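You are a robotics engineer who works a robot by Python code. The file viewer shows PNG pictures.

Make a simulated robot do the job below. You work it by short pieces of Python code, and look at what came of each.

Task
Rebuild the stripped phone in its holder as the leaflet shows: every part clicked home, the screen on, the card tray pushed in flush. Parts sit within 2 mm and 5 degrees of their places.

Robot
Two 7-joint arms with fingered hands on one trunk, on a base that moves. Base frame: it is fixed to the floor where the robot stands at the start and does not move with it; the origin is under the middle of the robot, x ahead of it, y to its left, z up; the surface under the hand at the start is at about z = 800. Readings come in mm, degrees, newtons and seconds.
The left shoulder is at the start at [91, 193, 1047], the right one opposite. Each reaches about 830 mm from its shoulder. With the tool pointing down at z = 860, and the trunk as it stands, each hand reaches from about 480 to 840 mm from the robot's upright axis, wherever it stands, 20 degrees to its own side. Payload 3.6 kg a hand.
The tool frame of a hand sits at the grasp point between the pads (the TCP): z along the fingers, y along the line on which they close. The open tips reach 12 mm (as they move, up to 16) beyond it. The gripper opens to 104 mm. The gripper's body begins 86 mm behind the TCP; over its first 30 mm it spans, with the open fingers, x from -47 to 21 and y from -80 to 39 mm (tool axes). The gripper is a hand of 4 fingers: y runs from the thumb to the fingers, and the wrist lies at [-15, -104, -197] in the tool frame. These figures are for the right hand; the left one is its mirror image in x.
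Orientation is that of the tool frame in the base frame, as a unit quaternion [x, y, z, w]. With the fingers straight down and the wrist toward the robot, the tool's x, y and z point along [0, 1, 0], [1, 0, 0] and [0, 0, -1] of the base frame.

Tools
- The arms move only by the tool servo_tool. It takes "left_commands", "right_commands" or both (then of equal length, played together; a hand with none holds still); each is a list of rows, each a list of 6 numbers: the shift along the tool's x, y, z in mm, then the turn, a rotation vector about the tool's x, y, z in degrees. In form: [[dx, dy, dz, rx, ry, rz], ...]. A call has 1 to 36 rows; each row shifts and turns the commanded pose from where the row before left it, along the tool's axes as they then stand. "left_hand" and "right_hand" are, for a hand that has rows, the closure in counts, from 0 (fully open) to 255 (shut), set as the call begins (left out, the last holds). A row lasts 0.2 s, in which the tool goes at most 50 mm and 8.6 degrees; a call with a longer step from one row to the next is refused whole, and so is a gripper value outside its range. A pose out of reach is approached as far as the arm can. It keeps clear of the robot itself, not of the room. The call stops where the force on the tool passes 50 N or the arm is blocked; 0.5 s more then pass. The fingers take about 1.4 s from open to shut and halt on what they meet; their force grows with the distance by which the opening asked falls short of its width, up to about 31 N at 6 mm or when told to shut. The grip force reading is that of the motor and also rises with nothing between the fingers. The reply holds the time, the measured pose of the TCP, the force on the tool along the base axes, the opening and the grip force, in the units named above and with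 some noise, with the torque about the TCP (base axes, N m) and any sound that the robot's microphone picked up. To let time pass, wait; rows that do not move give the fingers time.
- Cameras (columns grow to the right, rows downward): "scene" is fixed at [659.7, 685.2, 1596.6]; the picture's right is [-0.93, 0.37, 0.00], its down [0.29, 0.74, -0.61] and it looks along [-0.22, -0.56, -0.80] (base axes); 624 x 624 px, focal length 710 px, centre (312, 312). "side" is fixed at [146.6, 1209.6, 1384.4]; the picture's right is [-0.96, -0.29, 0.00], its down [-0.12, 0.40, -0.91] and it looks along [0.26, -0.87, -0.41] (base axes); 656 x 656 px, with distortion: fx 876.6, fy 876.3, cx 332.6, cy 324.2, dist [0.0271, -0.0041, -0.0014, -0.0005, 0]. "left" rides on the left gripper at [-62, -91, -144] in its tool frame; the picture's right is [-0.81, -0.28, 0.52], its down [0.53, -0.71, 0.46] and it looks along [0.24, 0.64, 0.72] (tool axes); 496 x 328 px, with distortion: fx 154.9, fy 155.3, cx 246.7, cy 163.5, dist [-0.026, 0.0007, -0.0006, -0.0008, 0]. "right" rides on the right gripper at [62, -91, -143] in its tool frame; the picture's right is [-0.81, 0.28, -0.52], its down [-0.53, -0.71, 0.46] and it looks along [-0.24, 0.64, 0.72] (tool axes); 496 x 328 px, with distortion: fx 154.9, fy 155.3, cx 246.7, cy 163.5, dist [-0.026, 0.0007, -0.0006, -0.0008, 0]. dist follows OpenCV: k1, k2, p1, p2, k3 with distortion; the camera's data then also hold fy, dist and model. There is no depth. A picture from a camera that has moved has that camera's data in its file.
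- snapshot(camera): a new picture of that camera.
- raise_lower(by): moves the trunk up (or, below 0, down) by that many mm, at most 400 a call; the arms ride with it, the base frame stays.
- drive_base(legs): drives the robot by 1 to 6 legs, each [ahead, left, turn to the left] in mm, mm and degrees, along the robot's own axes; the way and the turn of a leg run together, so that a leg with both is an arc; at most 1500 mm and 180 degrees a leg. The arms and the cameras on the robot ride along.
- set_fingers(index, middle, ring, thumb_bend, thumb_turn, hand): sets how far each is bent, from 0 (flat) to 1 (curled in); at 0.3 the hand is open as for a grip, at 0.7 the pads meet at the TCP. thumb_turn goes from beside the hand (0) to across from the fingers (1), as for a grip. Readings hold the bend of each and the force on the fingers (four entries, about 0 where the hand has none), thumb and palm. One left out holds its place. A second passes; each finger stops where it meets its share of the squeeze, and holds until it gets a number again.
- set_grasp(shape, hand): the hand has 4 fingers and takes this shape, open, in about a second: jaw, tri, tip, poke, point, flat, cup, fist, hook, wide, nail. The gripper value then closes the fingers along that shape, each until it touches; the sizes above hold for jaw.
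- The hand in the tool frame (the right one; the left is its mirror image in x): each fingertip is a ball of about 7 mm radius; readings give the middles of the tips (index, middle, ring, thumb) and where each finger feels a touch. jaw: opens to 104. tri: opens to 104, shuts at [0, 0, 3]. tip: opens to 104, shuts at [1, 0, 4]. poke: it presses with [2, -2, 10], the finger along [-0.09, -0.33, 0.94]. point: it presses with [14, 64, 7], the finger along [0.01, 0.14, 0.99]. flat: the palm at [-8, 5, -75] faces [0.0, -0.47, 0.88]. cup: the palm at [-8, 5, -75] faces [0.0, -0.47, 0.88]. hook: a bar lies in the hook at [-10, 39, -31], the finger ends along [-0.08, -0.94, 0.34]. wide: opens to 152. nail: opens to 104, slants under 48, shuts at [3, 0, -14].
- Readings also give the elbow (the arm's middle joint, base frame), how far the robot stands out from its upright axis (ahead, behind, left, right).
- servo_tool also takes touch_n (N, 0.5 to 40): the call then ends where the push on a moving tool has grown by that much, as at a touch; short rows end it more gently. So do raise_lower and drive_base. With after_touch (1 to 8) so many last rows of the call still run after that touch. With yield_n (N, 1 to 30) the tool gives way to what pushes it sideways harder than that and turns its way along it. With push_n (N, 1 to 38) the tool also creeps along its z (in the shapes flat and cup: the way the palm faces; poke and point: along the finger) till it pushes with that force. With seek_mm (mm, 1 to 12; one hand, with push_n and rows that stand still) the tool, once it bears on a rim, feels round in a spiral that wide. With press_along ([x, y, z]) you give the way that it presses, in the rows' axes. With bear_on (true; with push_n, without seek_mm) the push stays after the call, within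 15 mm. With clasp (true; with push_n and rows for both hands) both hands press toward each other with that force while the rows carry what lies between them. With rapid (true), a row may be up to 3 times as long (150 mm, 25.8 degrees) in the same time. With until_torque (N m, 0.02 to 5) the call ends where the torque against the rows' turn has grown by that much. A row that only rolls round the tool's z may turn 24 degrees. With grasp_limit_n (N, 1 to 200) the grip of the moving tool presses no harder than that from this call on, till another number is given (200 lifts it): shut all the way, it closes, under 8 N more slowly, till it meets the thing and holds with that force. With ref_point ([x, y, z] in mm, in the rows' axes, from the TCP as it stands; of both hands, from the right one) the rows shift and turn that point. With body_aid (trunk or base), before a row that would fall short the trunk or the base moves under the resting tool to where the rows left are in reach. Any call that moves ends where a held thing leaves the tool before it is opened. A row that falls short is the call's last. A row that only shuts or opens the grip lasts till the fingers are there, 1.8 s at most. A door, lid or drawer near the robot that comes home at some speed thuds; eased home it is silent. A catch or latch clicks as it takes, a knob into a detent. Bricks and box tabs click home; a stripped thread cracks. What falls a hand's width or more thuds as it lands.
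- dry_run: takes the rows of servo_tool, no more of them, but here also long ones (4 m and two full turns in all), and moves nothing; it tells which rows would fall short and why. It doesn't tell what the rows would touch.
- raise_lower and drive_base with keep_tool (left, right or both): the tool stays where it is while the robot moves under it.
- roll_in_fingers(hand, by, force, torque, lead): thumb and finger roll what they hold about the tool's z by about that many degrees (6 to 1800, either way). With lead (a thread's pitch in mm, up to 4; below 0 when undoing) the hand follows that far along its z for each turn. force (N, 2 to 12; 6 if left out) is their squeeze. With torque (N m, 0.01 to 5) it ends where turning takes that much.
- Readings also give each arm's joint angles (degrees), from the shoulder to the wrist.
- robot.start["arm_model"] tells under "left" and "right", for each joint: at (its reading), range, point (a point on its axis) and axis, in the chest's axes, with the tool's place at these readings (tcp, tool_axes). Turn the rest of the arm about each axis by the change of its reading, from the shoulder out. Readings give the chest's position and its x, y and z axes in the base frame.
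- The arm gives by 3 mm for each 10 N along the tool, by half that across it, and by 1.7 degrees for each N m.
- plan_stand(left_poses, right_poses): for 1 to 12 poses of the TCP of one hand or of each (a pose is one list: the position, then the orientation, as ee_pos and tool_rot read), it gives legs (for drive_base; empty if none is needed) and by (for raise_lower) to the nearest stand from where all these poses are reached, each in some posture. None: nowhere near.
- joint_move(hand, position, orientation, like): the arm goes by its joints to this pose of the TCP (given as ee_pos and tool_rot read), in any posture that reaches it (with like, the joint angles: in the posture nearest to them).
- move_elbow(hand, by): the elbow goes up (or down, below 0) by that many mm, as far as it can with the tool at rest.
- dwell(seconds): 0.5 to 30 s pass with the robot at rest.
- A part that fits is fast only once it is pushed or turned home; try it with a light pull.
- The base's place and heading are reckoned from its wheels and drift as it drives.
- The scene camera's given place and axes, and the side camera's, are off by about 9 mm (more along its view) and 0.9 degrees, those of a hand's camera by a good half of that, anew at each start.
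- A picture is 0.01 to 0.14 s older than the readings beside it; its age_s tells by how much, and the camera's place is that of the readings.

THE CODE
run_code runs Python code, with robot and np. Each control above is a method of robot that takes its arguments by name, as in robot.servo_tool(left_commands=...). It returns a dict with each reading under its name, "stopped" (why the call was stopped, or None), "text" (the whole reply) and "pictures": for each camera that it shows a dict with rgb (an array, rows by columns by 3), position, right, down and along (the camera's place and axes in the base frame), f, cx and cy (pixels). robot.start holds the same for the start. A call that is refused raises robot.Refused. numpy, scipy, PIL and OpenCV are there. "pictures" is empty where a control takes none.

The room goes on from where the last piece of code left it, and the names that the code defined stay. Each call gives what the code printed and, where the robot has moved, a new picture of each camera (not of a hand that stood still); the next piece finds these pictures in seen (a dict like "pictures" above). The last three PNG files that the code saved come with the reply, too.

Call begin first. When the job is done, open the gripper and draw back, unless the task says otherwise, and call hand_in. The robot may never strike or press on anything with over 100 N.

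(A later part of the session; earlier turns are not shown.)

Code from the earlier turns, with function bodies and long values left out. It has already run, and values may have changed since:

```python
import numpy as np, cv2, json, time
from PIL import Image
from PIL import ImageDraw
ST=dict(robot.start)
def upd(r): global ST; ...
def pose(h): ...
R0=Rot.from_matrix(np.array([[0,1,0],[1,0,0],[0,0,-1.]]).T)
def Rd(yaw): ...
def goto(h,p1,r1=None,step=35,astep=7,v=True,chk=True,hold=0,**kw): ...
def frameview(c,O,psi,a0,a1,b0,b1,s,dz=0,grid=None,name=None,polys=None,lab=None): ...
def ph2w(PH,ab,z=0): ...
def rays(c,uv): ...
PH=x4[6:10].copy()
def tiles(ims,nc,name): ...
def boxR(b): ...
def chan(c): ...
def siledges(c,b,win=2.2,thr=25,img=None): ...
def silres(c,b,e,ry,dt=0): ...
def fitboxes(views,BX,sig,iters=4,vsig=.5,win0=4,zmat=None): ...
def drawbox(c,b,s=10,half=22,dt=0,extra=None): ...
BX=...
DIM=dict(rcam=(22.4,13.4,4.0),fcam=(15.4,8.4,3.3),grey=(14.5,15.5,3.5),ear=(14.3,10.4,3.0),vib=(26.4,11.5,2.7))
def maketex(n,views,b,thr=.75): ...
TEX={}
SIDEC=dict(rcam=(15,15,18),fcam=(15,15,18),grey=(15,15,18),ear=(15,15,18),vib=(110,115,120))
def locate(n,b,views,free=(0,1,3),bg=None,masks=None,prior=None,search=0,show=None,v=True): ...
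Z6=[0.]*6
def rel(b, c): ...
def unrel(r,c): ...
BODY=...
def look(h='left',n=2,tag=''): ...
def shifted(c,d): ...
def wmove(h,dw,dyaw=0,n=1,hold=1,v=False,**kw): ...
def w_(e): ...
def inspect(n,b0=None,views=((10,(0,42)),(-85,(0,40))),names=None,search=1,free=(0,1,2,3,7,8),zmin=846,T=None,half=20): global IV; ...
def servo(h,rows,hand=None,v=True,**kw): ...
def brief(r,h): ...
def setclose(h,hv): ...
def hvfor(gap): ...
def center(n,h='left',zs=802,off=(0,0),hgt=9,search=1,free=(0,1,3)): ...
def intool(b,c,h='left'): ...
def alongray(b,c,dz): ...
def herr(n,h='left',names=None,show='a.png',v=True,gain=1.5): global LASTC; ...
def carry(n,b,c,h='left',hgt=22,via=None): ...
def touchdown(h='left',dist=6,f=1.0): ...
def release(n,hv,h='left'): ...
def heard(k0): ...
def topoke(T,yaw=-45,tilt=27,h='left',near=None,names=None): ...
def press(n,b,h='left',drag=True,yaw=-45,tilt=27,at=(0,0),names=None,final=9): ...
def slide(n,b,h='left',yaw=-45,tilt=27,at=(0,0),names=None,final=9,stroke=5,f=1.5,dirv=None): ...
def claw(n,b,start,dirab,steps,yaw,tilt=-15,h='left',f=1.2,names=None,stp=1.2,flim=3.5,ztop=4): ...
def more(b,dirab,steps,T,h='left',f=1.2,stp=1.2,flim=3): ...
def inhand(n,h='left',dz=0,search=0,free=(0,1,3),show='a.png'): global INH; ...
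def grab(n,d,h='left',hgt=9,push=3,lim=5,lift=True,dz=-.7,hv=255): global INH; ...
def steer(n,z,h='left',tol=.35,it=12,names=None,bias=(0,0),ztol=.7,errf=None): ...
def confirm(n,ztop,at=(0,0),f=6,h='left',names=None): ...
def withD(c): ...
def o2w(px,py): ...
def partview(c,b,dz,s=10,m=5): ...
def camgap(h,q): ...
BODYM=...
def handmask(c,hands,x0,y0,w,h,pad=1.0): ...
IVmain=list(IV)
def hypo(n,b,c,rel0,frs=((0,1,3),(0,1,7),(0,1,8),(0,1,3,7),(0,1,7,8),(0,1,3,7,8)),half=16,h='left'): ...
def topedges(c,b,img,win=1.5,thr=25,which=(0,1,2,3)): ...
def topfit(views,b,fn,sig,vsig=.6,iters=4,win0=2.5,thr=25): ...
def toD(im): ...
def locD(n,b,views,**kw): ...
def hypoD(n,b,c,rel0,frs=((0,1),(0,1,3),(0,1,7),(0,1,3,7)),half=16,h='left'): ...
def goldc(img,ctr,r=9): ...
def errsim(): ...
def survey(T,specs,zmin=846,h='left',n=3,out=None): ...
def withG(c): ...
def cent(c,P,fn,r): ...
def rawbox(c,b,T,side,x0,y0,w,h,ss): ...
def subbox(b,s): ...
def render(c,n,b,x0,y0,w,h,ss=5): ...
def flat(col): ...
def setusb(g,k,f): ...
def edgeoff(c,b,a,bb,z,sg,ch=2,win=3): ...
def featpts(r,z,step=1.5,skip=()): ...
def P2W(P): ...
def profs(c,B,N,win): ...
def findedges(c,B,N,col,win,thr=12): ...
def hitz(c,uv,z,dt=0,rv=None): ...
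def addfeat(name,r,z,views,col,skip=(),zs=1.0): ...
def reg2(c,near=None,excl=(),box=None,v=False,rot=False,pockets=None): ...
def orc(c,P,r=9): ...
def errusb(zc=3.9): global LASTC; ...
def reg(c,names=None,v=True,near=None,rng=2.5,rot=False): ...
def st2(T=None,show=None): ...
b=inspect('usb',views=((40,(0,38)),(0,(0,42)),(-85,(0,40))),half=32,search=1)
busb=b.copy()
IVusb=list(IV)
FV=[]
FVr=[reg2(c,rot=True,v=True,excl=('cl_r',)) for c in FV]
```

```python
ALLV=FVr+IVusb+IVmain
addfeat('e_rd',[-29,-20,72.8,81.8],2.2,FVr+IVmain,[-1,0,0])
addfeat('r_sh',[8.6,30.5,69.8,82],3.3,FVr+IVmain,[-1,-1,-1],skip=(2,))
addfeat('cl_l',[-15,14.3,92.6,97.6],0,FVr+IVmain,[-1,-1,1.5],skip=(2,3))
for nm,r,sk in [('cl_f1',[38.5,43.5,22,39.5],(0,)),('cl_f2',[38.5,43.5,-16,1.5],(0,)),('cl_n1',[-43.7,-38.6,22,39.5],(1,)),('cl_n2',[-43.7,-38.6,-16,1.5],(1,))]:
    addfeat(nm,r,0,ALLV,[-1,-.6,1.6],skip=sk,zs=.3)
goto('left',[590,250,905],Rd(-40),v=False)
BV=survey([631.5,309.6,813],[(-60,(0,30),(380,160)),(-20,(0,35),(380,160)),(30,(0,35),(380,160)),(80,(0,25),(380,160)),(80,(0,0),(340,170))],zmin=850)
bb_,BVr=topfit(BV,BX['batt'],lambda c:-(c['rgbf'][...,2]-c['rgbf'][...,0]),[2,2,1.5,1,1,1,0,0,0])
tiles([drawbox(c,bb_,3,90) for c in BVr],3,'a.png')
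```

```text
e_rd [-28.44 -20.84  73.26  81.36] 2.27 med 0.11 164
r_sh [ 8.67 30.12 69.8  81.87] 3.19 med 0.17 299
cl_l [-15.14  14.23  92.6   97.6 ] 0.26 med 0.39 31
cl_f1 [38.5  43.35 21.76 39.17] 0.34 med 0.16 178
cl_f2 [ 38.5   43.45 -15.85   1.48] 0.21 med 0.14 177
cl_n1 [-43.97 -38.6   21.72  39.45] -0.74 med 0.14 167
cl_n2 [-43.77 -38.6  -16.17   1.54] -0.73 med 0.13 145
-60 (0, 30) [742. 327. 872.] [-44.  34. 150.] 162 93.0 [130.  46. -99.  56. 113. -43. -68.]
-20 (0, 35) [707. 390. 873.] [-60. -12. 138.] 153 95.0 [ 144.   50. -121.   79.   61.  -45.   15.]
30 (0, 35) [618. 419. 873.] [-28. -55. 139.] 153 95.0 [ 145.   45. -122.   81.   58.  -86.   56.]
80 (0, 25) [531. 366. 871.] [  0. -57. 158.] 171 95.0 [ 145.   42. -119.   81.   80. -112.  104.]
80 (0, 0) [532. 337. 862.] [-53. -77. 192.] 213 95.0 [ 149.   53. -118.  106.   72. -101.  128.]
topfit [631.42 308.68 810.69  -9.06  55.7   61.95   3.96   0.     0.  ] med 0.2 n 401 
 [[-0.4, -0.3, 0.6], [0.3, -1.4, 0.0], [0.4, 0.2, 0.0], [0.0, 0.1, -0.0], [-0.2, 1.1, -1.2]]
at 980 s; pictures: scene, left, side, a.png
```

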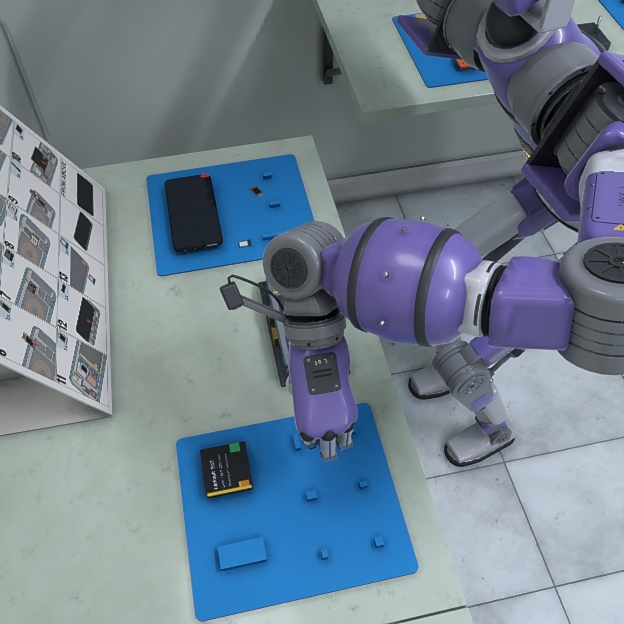

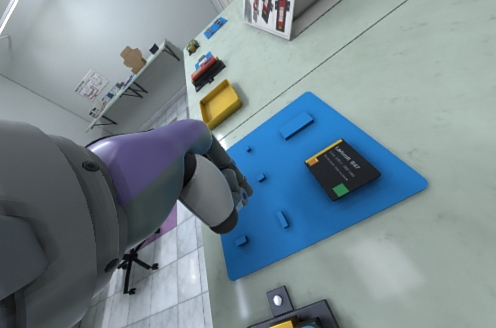

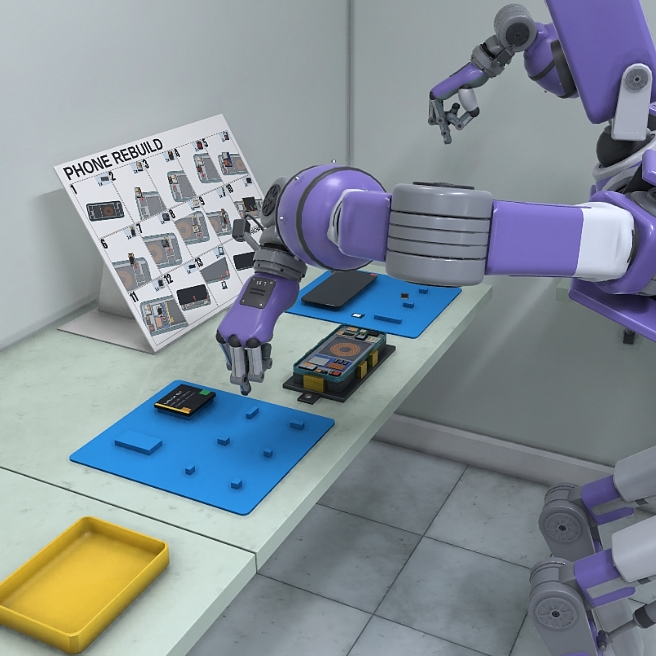

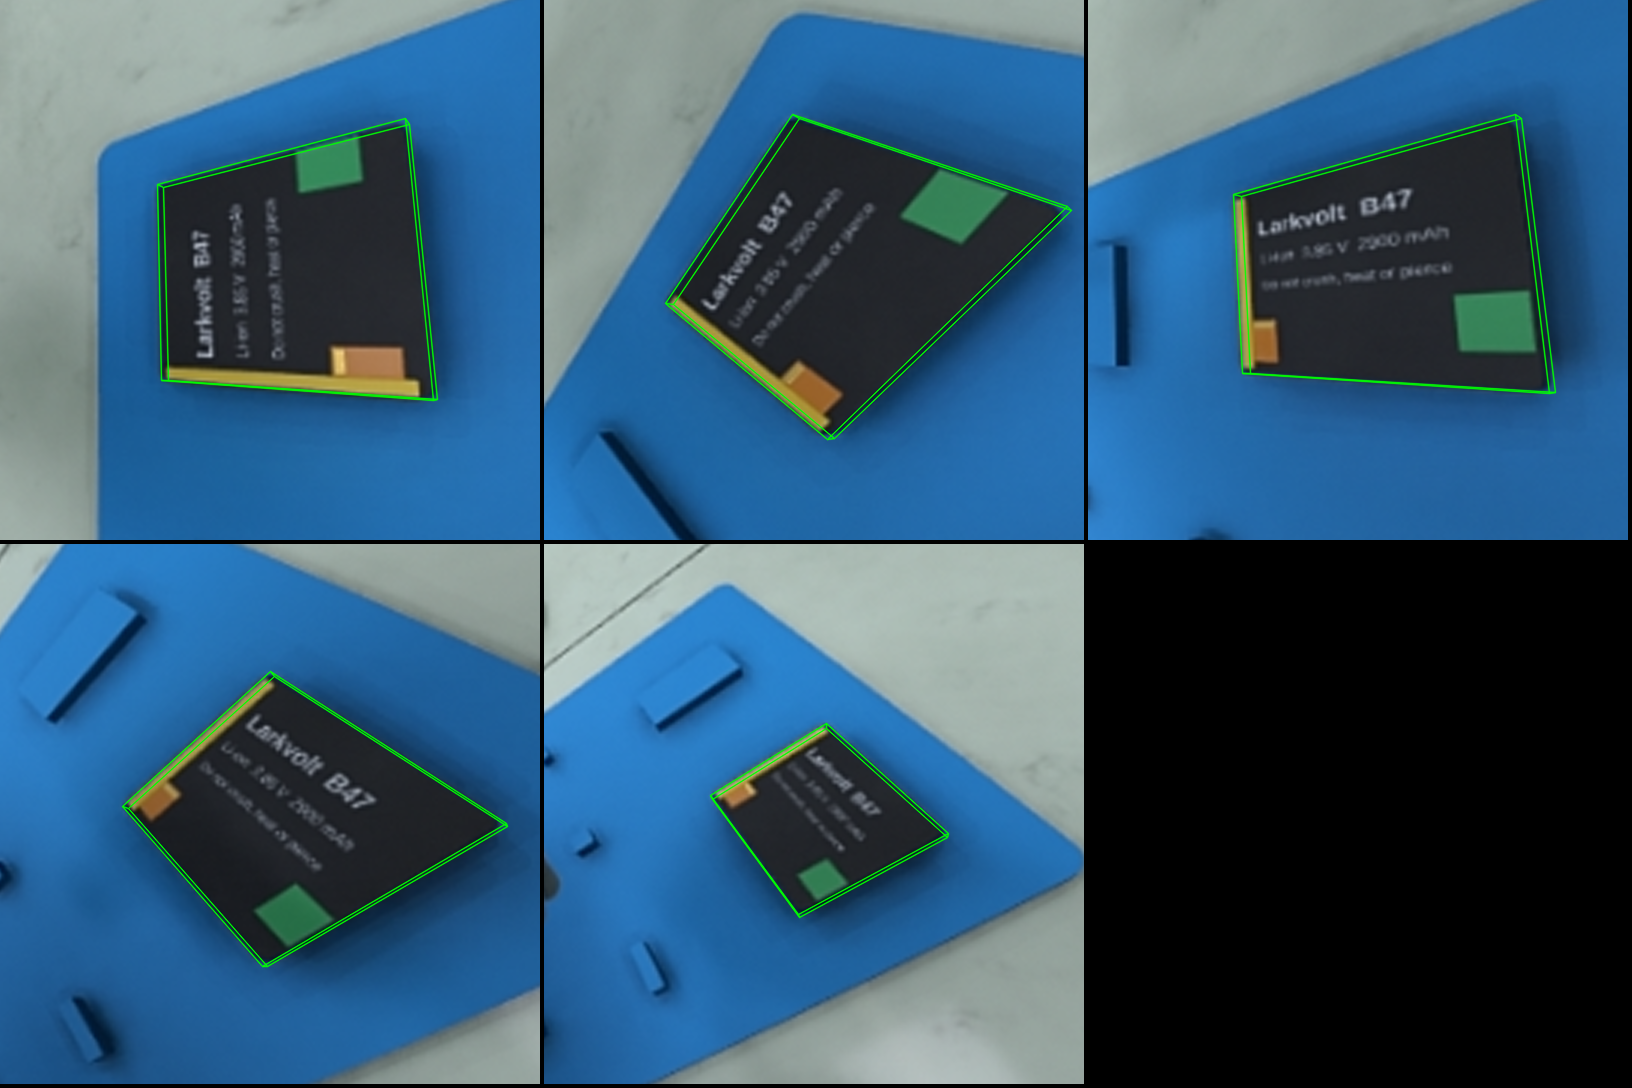

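```python
def withN(c):
    d=dict(c);f=c['rgbf'];d['D']=np.clip(f[...,2]-f[...,0],0,None)/(f[...,2]+25)*160;return d
BX['batt']=bb_.copy()
B_1,dts=fitboxes([withN(c) for c in BV],BX,{'batt':[2,2,1.5,1,1,1,1,.01,.01]},iters=5,vsig=.7,win0=3)
print(B_1,dts.round(1));bb_=B_1['batt'];BVr=[shifted(c,d) for c,d in zip(BV,dts)]
tiles([partview(c,bb_,bb_[6],7,3) for c in BVr],3,'a.png')
for sh in ('tri','nail'):
    upd(robot.set_grasp(shape=sh,hand='left'))
    for hv in (60,80,100,120):
        setclose('left',hv);print(sh,hv,ST['left_width'],ST['left_fingertips'])
```

```text
med res 0.14 n 300
{'batt': array([631.71, 309.57, 809.57,  -8.94,  53.64,  61.09,   5.22,   0.  ,   0.  ])} [[-0.2 -0.1  0.4]
 [ 0.2 -0.9  0.1]
 [ 0.8  0.6 -0.6]
 [-0.1  0.3 -0.3]
 [-0.8 -0.2  0.9]]
tri 60 79.6 [[-8.0, 47.3, 4.7], [8.8, 47.0, 4.9], [25.6, -7.4, -54.9], [-0.9, -48.7, 3.5]]
tri 80 71.2 [[-7.5, 43.4, 4.6], [7.6, 42.3, 3.5], [25.6, -7.4, -54.9], [0.9, -44.3, 3.8]]
tri 100 63.1 [[-8.3, 38.5, 4.0], [9.4, 38.6, 4.8], [25.6, -7.4, -54.9], [0.1, -39.0, 2.8]]
tri 120 55.1 [[-8.0, 35.2, 3.8], [9.3, 34.6, 3.3], [25.5, -7.2, -55.2], [0.5, -35.2, 3.4]]
nail 60 78.0 [[0.5, 46.6, 4.3], [9.3, -4.8, -47.3], [24.6, -7.0, -56.0], [-0.5, -48.5, 3.3]]
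nail 80 72.3 [[0.2, 42.7, 3.9], [9.3, -4.8, -47.3], [25.5, -7.1, -55.5], [-0.7, -44.1, 3.2]]
nail 100 63.1 [[-0.1, 38.7, -3.1], [8.9, -3.5, -46.6], [24.7, -6.2, -54.7], [-0.4, -38.9, -3.1]]
nail 120 55.4 [[-0.1, 33.9, -8.2], [9.9, -4.2, -46.8], [25.0, -6.9, -55.0], [0.6, -34.4, -9.2]]
at 995 s; pictures: scene, left, side, a.png
```

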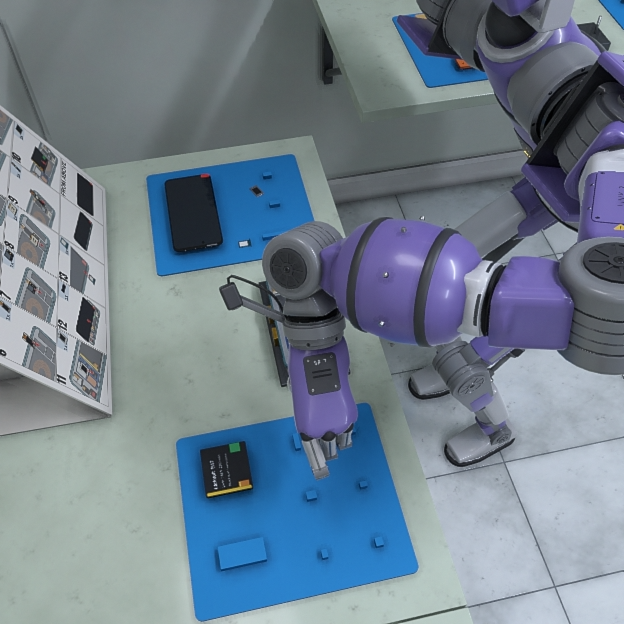

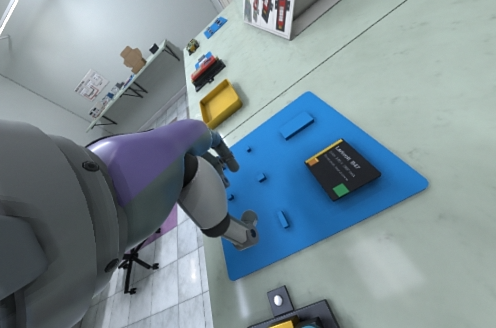

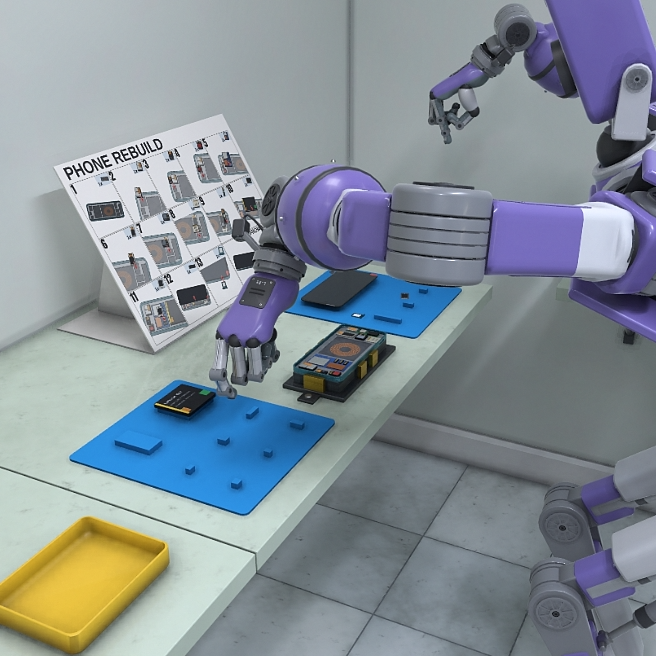

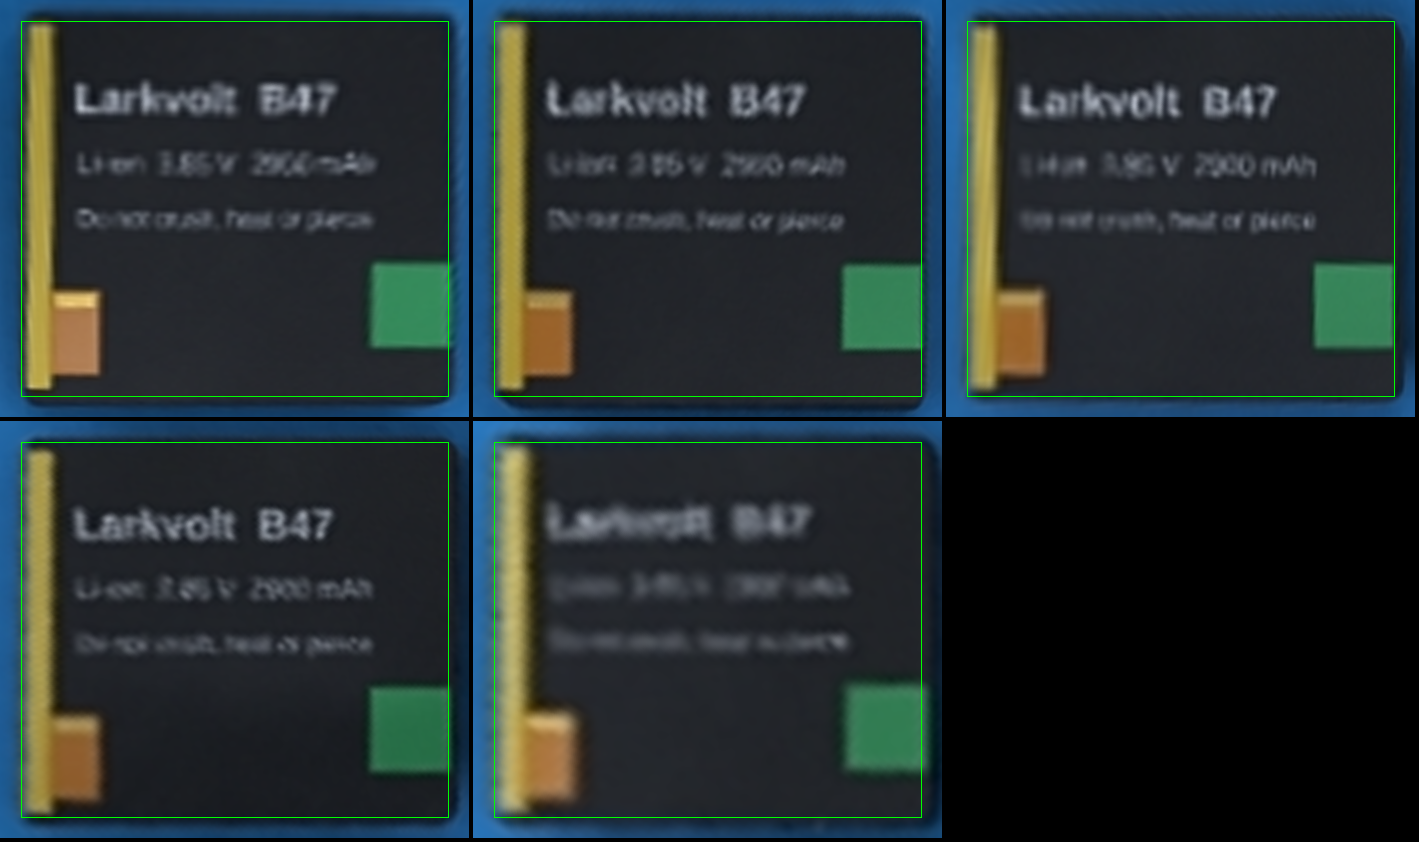

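```python
bt=bb_.copy();bt[:3]+=boxR(bt).apply([.43,-.2,0]);ztop=bt[2]+bt[6];bt[4:7]=[55.5,61.4,4.2];bt[2]=ztop-4.2
TEX['batt']=maketex('batt',[BVr[1]],bt);t=TEX['batt'];t[:5]=t[5:6];t[-5:]=t[-6:-5];t[:,:3]=(25,26,28);t[:,-3:]=t[:,-4:-3]
DIM['batt']=tuple(bt[4:7]);SIDEC['batt']=(14,15,18)
b=locate('batt',bt,BV,bg=False,free=(0,1,2,3))
for c in BV: locate('batt',b,[c],bg=False,free=(0,1,2,3))
BX['batt']=b.copy()
for c in BV[:4]:
    b1=locate('batt',b,[c],bg=False,free=(0,1,2,3),v=False);cc=dict(c);cc['D']=chan(c);e=siledges(cc,b1,2.5);r=silres(c,b1,e,rays(c,e[:,2:4]))
    print({(int(i),int(j)):round(float(np.median(r[(e[:,0]==i)&(e[:,1]==j)])),2) for i,j in set(map(tuple,e[:,:2]))})
```

```text
batt [1.3]
batt -> [631.89 309.31 809.98  -9.03] [0. 0.] rms [9.2, 12.7, 9.0, 7.7, 12.5]
batt -> [631.95 309.37 810.69  -8.91] [0. 0.] rms [7.9]
batt -> [631.49 310.13 810.98  -9.01] [0. 0.] rms [4.7]
batt -> [631.28 308.69 810.96  -8.89] [0. 0.] rms [6.6]
batt -> [631.85 308.66 811.15  -8.72] [0. 0.] rms [7.1]
batt -> [632.62 308.65 810.37  -8.69] [0. 0.] rms [6.9]
{(3, 7): 0.08, (0, 2): -0.19, (5, 1): 0.19, (7, 5): -0.05}
{(3, 7): 0.09, (7, 5): -0.12, (5, 1): 0.07, (0, 2): -0.02}
{(3, 7): 0.15, (7, 5): -0.53, (4, 0): -0.09, (1, 3): 0.23}
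{(3, 7): 0.18, (7, 5): -0.83, (4, 0): 0.05, (1, 3): 0.33}
at 995 s; pictures: none, as the robot has not moved
```

```python
upd(robot.set_grasp(shape='tri',hand='left'));setclose('left',195)
goto('left',[631.8,309.2,865],Rd(81),v=False);goto('left',[631.8,309.2,832],Rd(81),step=12,v=False,hold=1)
print(ST['left_fingertips'])
touchdown('left',9,1.0);print(ST['left_fingertips'],ST['left_touch'])
def spheres(h):
    p,R=pose(h);t=np.array(ST[h+'_fingertips']);o=[];sh=ST[h+'_shape']
    di,dt_=([0,.95,-.25],[0,-.93,-.35]) if sh=='nail' and ST[h+'_width']<48 else ([0,.5,-.87],[0,-.45,-.89])
    if sh in('tri','jaw','wide'): di,dt_=[0,.2,-.98],[0,-.2,-.98]
    for k in range(0,28 if sh not in('tri','jaw','wide') else 48,4):
        o.append((p+R.apply(t[0]+np.array(di)*k),7.3));o.append((p+R.apply(t[3]+np.array(dt_)*k),8.3))
        if sh in('tri','jaw','wide'): o.append((p+R.apply(t[1]+np.array(di)*k),7.3))
    return o
c=look('left',3);b=locate('batt',BX['batt'],[c],bg=False,masks=[c['occ']],free=(0,1,2,3),search=1,show='a.png');print(intool(b,c),c['tcp'])
```

```text
[[-8.6, 20.3, 3.7], [9.1, 19.3, 4.0], [25.0, -6.9, -55.0], [0.6, -21.7, 2.6]]
t=1002.6 pos=[633.2, 310.3, 827.3] F=[0.5, 0.1, -0.1] w=23.7 gf=0.1 STOP: stopped in row 7 (left hand): the force on the tool changed by as much as was asked; the commanded pose now li
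idx [-8.6 20.3  3.7] th [  0.6 -21.7   2.6] ff [0.0, 0.1, 0.1, 0.0, 0.1, 0.0]
[[-8.6, 20.3, 3.7], [8.1, 19.2, 3.1], [25.0, -6.9, -55.0], [0.6, -21.7, 2.6]] None
batt -> [633.08 307.64 810.73  -8.7 ] [0. 0.] rms [14.0]
[ 0.14 -3.16 16.23] [633.71 310.81 826.94]
at 1003 s; pictures: scene, left, side, a.png
```

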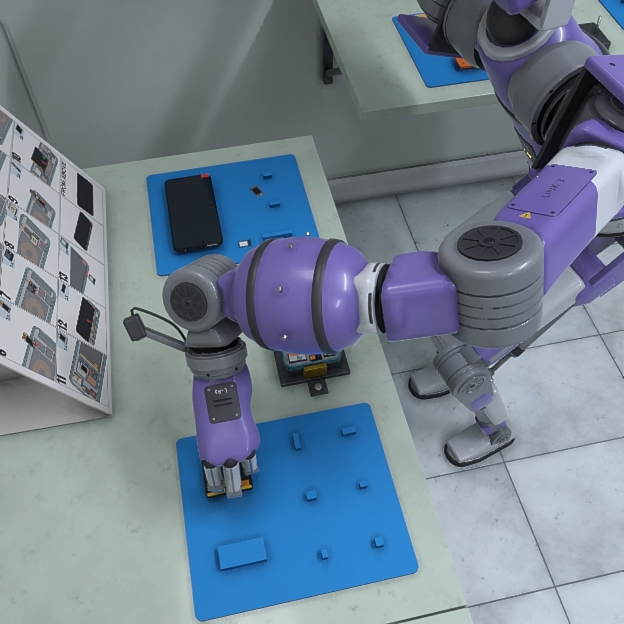

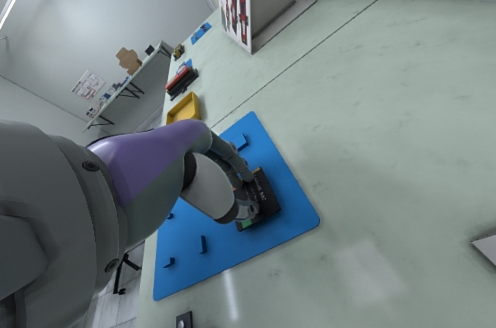

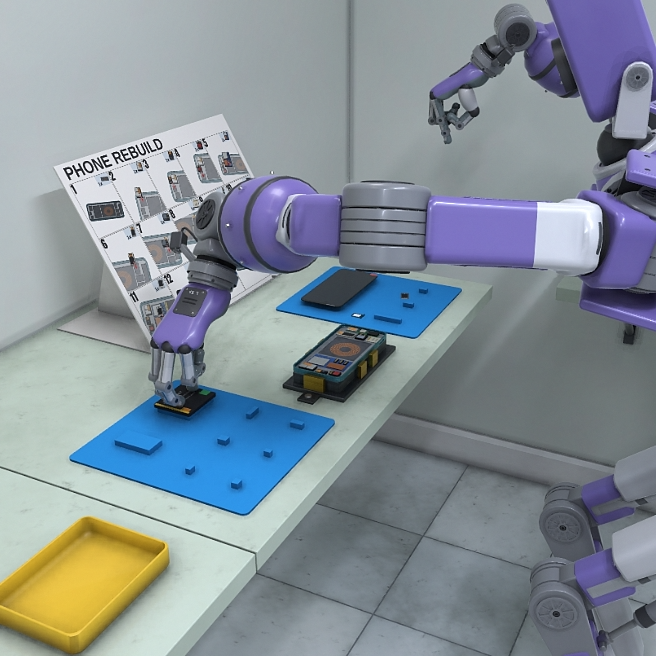

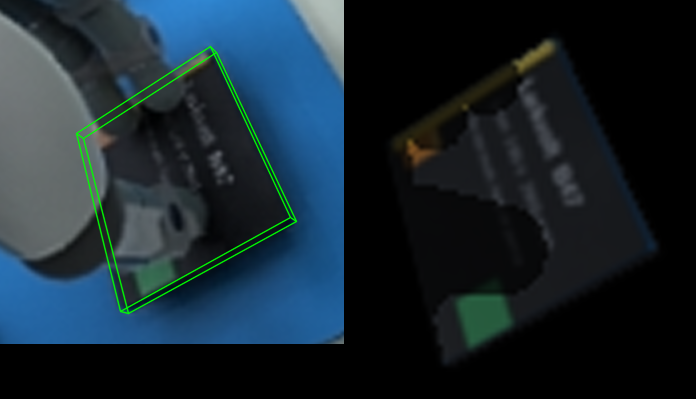

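```python
for i in range(3):
    touchdown('left',3,1.2)
    if ST['left_touch']: break
print(ST['left_fingertips'],ST['left_touch'])
c=look('left',3);b=locate('batt',b,[c],bg=False,masks=[c['occ']],free=(0,1,2,3),search=1,show='a.png');print(intool(b,c),'top',intool(b,c)[2]-4.2,c['tcp'])
```

```text
t=1003.7 pos=[633.1, 309.8, 827.2] F=[0.4, -0.6, 0.8] w=23.7 gf=0.1 STOP: stopped in row 3 (left hand): the force on the tool changed by as much as was asked; the commanded pose now li
idx [-8.6 20.3  3.7] th [  0.2 -19.8   3.3] ff [0.2, 0.0, 0.0, 0.0, 0.2, 0.0]
t=1004.7 pos=[633.1, 309.9, 827.2] F=[-0.1, -0.1, 0.6] w=23.7 gf=0.1 STOP: stopped in row 2 (left hand): the force on the tool changed by as much as was asked; the commanded pose now li
idx [-8.6 20.3  3.7] th [  0.2 -19.8   3.3] ff [0.1, 0.1, 0.0, 0.1, 0.2, 0.0]
t=1005.7 pos=[633.1, 309.9, 827.2] F=[1.1, 0.2, 1.2] w=23.7 gf=0.1 STOP: stopped in row 2 (left hand): the force on the tool changed by as much as was asked; the commanded pose now li
idx [-8.6 20.3  3.7] th [  0.2 -19.8   3.3] ff [0.1, 0.1, 0.1, 0.0, 0.2, 0.0]
[[-8.6, 20.3, 3.7], [8.1, 19.2, 3.1], [25.0, -6.9, -55.0], [0.2, -19.8, 3.3]] None
batt -> [633.03 307.68 810.79  -8.85] [0. 0.] rms [13.9]
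[ 0.11 -2.75 16.1 ] top 11.900926098955068 [633.57 310.45 826.88]
at 1006 s; pictures: scene, side, a.png
```

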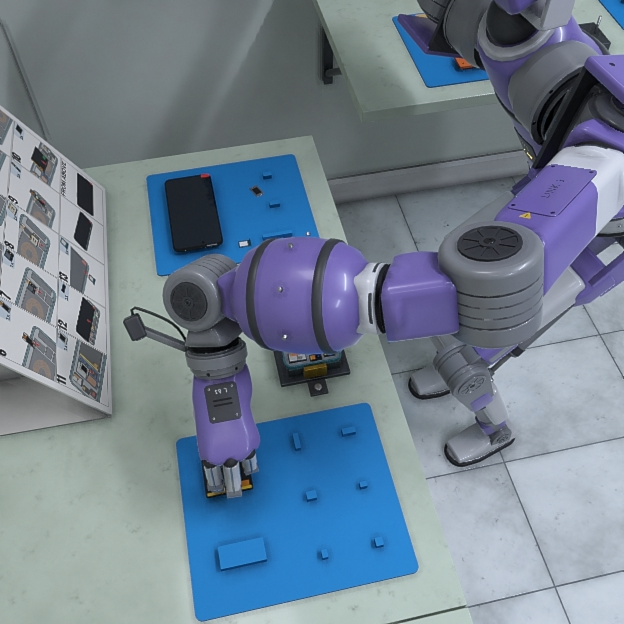

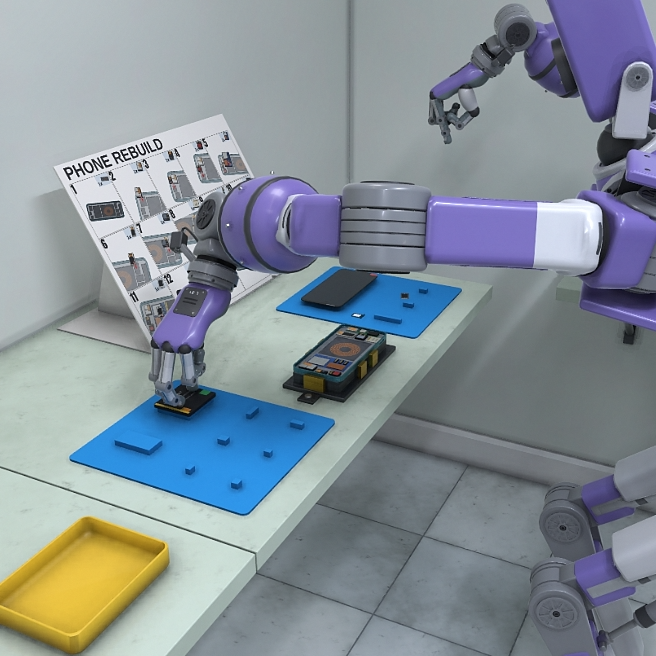

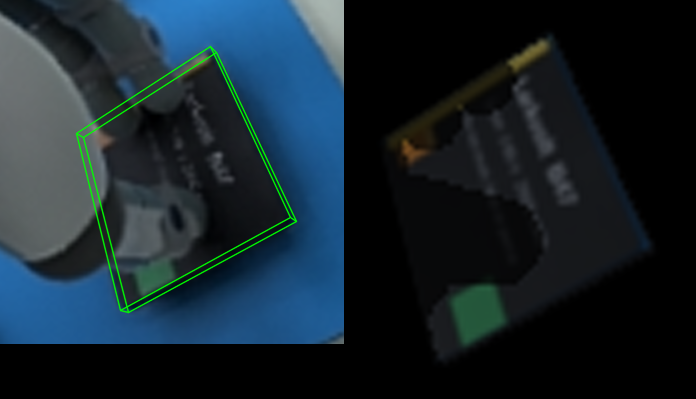

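```python
wmove('left',np.array([0,0,4.]),n=2);setclose('left',70);upd(robot.dwell(seconds=.6))
def battfit(b,search=1,show='a.png'):
    c=look('left',3);b=locate('batt',b,[c],bg=False,masks=[c['occ']],free=(0,1,2,3),search=search,show=show);t=intool(b,c);print('in tool',t,'top',round(t[2]-4.2,2),ST['left_fingertips']);return b,c,t
b,c,t=battfit(b)
R=pose('left')[1];wmove('left',R.apply([t[0]-.3,t[1]+.7,0]),n=2)
b,c,t=battfit(b)
wmove('left',R.apply([t[0]-.3,t[1]+.7,t[2]-4.2-6.6]),n=8,touch_n=2,v=True)
b,c,t=battfit(b)
```

```text
batt -> [632.46 308.66 811.14  -8.88] [0. 0.] rms [15.6]
in tool [ 0.63 -2.44 21.17] top 16.97 [[-8.2, 43.7, 3.9], [9.4, 44.7, 4.0], [25.0, -6.9, -55.0], [0.1, -46.6, 2.6]]
batt -> [631.97 308.29 810.69  -8.87] [0. 0.] rms [14.9]
in tool [ 0.07 -0.75 20.89] top 16.69 [[-8.2, 43.7, 3.9], [9.4, 44.7, 4.0], [25.0, -6.9, -55.0], [0.1, -46.6, 2.6]]
t=1011.3 pos=[631.8, 308.2, 822.8] F=[-0.6, 0.2, 0.0] w=78.4 gf=0.0
batt -> [632.52 307.61 811.71  -8.62] [0. 0.] rms [15.7]
in tool [-0.51 -1.19 10.35] top 6.15 [[-8.2, 43.7, 3.9], [9.4, 44.7, 4.0], [25.0, -6.9, -55.0], [0.1, -46.6, 2.6]]
at 1011 s; pictures: scene, left, side, a.png
```

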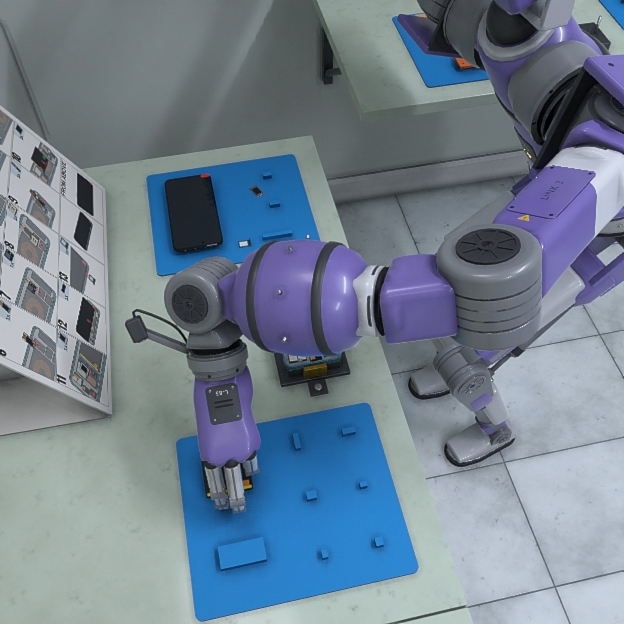

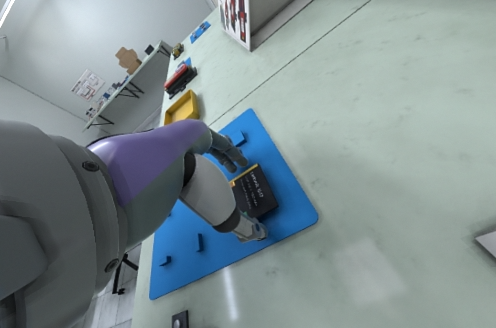

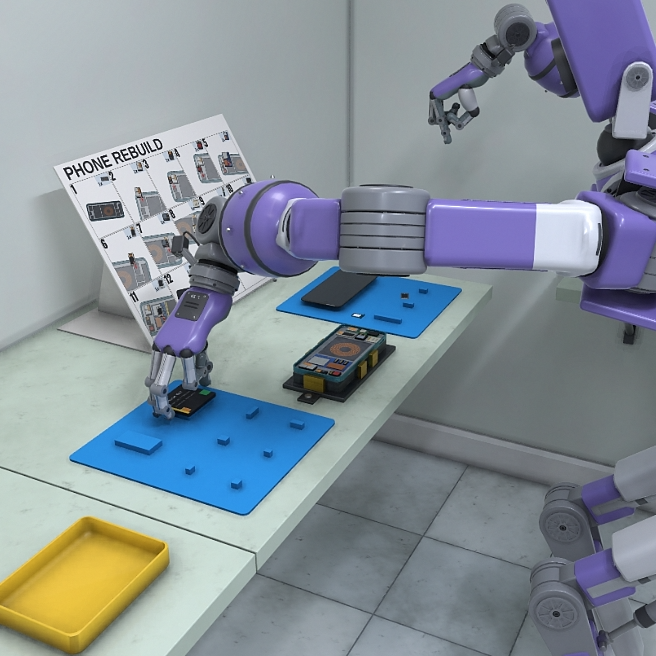

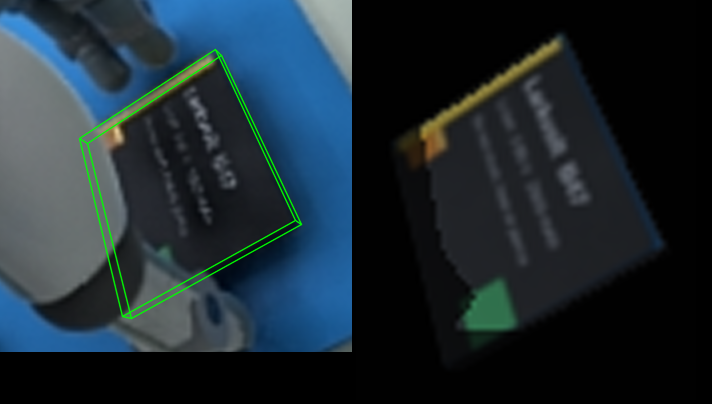

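```python
servo('left',[Z6]*8,hand=255,grasp_limit_n=6);print(ST['left_fingertips'],ST['left_finger forces'])
c1=look('left',3)
wmove('left',np.array([0,0,10.]),n=5,v=True);print(ST['left_fingertips'],ST['left_finger forces'])
c2=look('left',3)
ims=[]
for cc in (c1,c2):
    im=np.clip(cv2.resize(cc['rgbf'][130:260,195:305],None,fx=7,fy=7,interpolation=cv2.INTER_CUBIC)*1.7,0,255).astype(np.uint8);I=Image.fromarray(im);D=ImageDraw.Draw(I,'RGBA')
    for x in range(200,305,10): D.line([((x-195+.5)*7,0),((x-195+.5)*7,910)],fill=(255,255,0,50));D.text(((x-195)*7,0),str(x),fill=(255,0,0))
    for y in range(130,260,10): D.line([(0,(y-130+.5)*7),(770,(y-130+.5)*7)],fill=(255,255,0,50));D.text((0,(y-130)*7),str(y),fill=(255,0,0))
    ims.append(np.array(I))
tiles(ims,2,'a.png')
```

```text
t=1013.9 pos=[632.6, 308.8, 822.2] F=[0.0, 0.2, 2.2] w=55.4 gf=5.1 meanF=[0.12, 0.34, 1.5] | left_touch: [[-9.5, 29.0, 7.9], [9.6, 29.9, 6.9], None, [0.0, -31.3, 6.4]]
[[-9.0, 34.0, 2.8], [9.3, 34.6, 4.3], [25.2, -5.2, -61.9], [0.1, -36.4, 3.1]] [2.6, 1.6, 0.0, 0.0, 4.3, 0.2]
t=1015.5 pos=[630.6, 309.9, 831.4] F=[-0.7, -0.8, 0.5] w=29.4 gf=0.2 STOP: stopped in row 6 (left hand): the held thing left the tool; the commanded pose is now the measured one
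[[-9.1, 20.2, 3.9], [9.0, 22.2, 3.6], [25.1, -7.5, -55.3], [0.2, -21.3, 3.4]] [0.0, 0.1, 0.0, 0.0, 0.0, 0.0]
at 1016 s; pictures: scene, left, side, a.png
```

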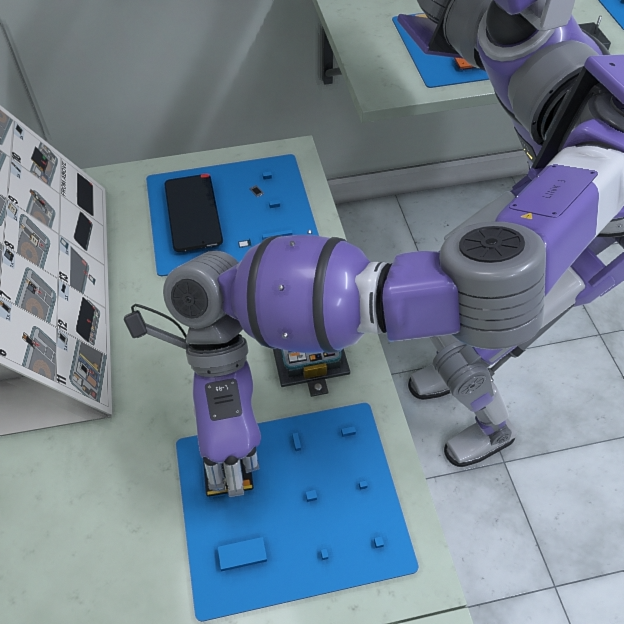

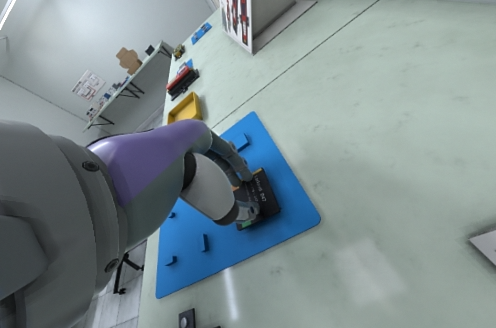

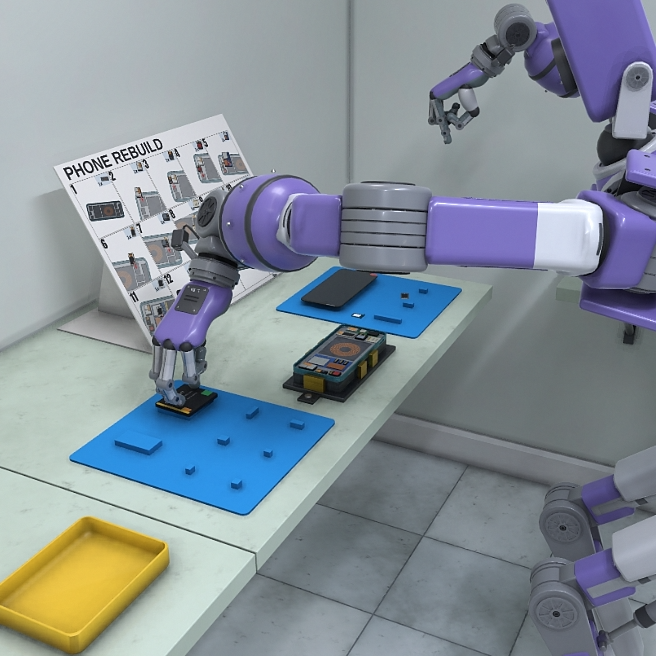

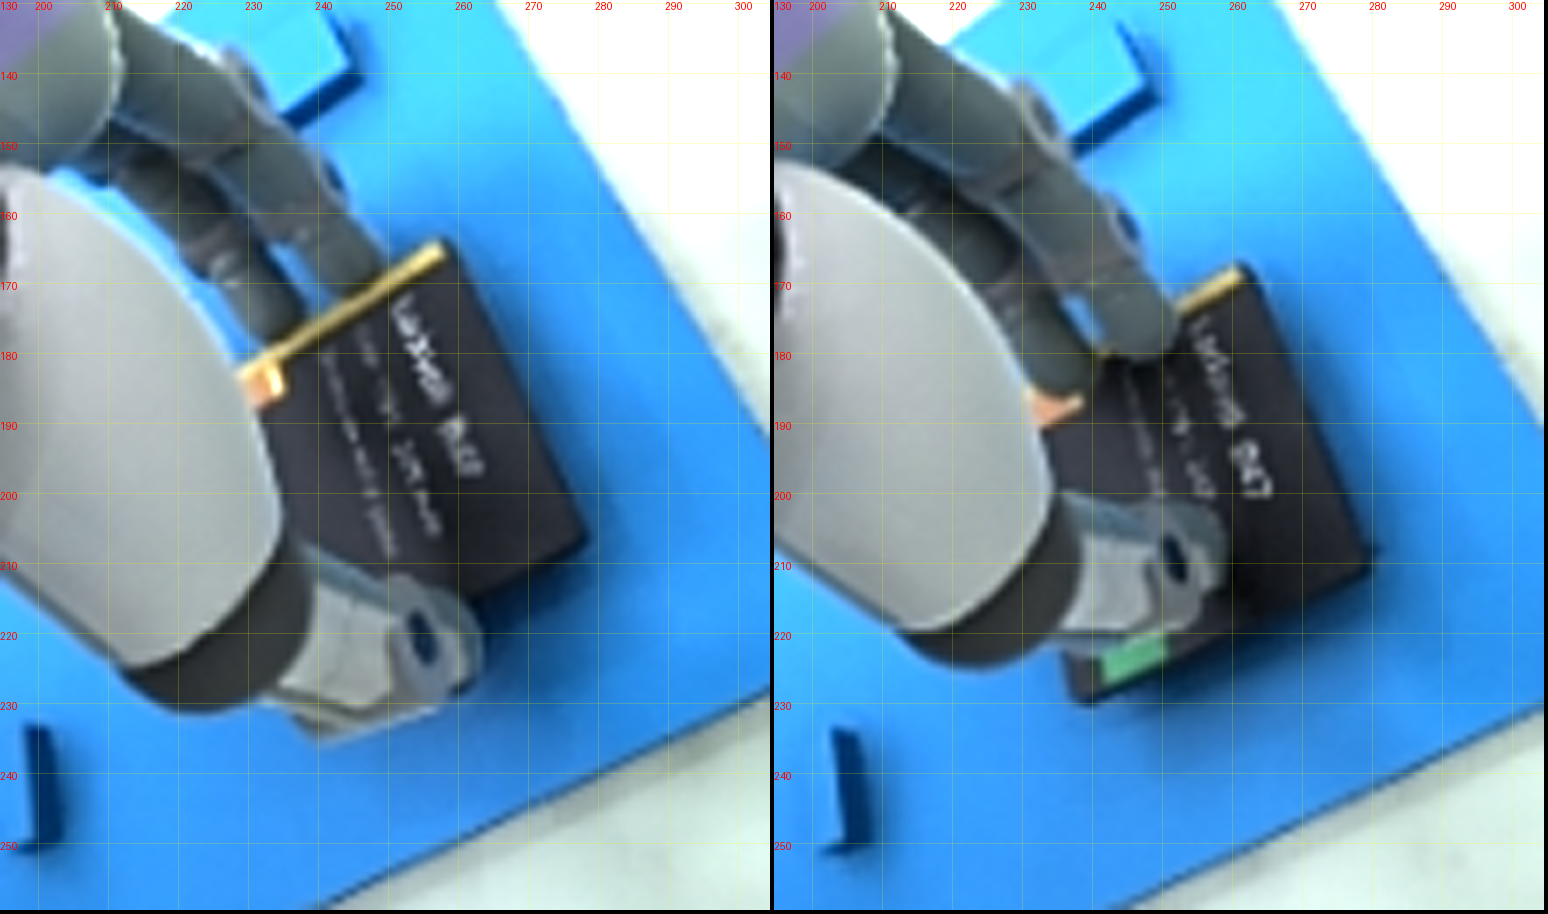

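```python
setclose('left',70);upd(robot.dwell(seconds=.8))
BODYM0=dict(BODYM);BODY0=dict(BODY)
THUMB=np.array([[0,115],[150,122],[200,115],[215,135],[222,162],[229,176],[234,190],[237,205],[246,208],[258,209],[266,218],[268,232],[262,242],[240,246],[222,242],[200,232],[178,205],[130,255],[85,328],[0,328]],np.int32)
BODYM['left']=THUMB;BODY['left']=THUMB
b=BX['batt'].copy();b,c,t=battfit(b,search=3)
b2=locate('batt',b,[c],bg=False,masks=[c['occ']],free=(0,1,2,3,7,8));print(pose('left')[0])
```

```text
batt -> [630.4  308.51 811.25 -11.81] [0. 0.] rms [9.6]
in tool [ 0.91 -1.46 19.94] top 15.74 [[-8.7, 43.3, 3.9], [8.3, 44.2, 3.7], [25.1, -7.5, -55.3], [-0.2, -45.3, 3.3]]
batt -> [630.37 308.66 811.   -11.94] [-0.29  0.16] rms [9.6]
[630.6 309.9 831.3]
at 1019 s; pictures: scene, left, side, a.png
```

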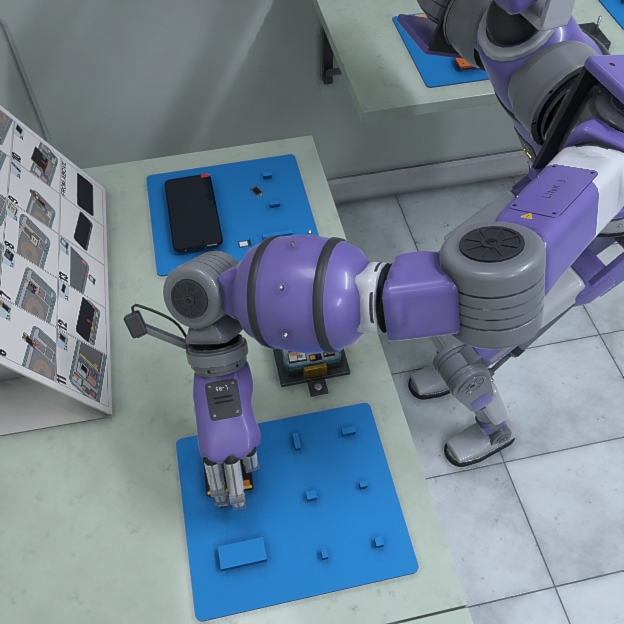

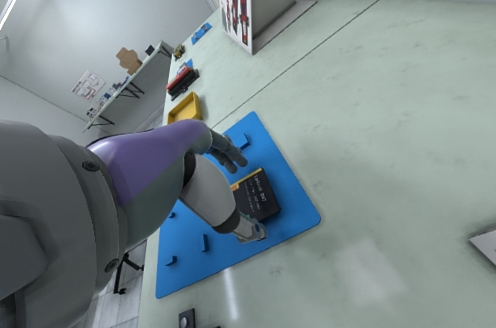

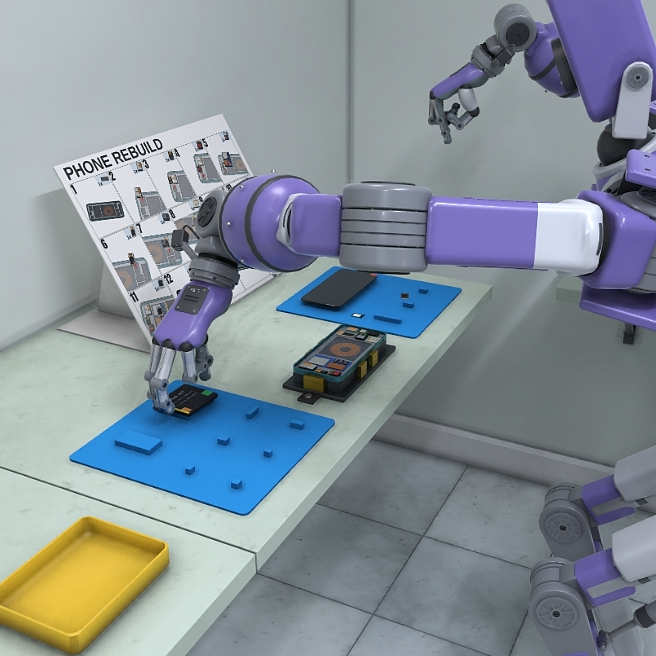

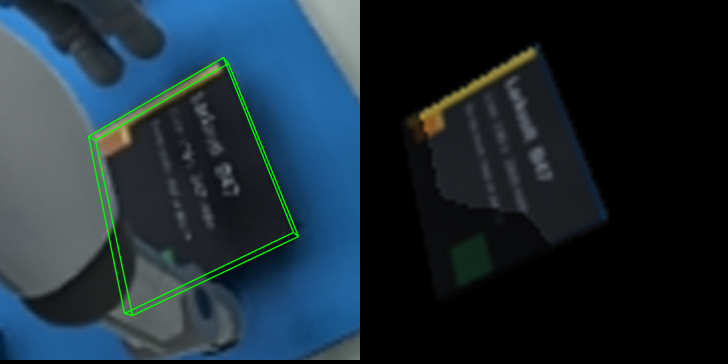

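```python
R=pose('left')[1];hy=(R*R0.inv()).as_euler('ZYX',degrees=True)[0]
wmove('left',R.apply([t[0]+3.5,t[1]+.8,4]),dyaw=b[3]+90-hy,n=3)
b,c,t=battfit(b);R=pose('left')[1]
wmove('left',R.apply([t[0]+3.5,t[1]+.8,t[2]-4.2-3.5]),n=8,touch_n=2,v=True)
b,c,t=battfit(b)
if abs(t[2]-4.2-3.5)<.8:
    servo('left',[Z6]*8,hand=255,grasp_limit_n=6);print(ST['left_fingertips'],ST['left_finger forces'])
    b,c,t=battfit(b);INH=rel(b,c)
    wmove('left',np.array([0,0,5.]),n=5,v=True);print(ST['left_fingertips'],ST['left_finger forces'])
    c=look('left',3);b=locate('batt',unrel(INH,c),[c],bg=False,masks=[c['occ']],free=(0,1,2,3,7,8),search=1,show='a.png');print(intool(b,c))
```

```text
batt -> [630.69 307.74 811.2  -11.87] [0. 0.] rms [9.3]
in tool [-4.11 -0.94 16.13] top 11.93 [[-8.7, 43.3, 3.9], [8.3, 44.2, 3.7], [25.1, -7.5, -55.3], [-0.2, -45.3, 3.3]]
t=1022.2 pos=[627.6, 309.0, 818.7] F=[0.0, -0.2, 0.2] w=75.3 gf=0.1
batt -> [630.65 307.13 811.5  -11.63] [0. 0.] rms [9.5]
in tool [-3.2  -1.56  6.89] top 2.69 [[-8.7, 43.3, 3.9], [8.3, 44.2, 3.7], [25.1, -7.5, -55.3], [-0.2, -45.3, 3.3]]
at 1022 s; pictures: scene, left, side, a.png
```

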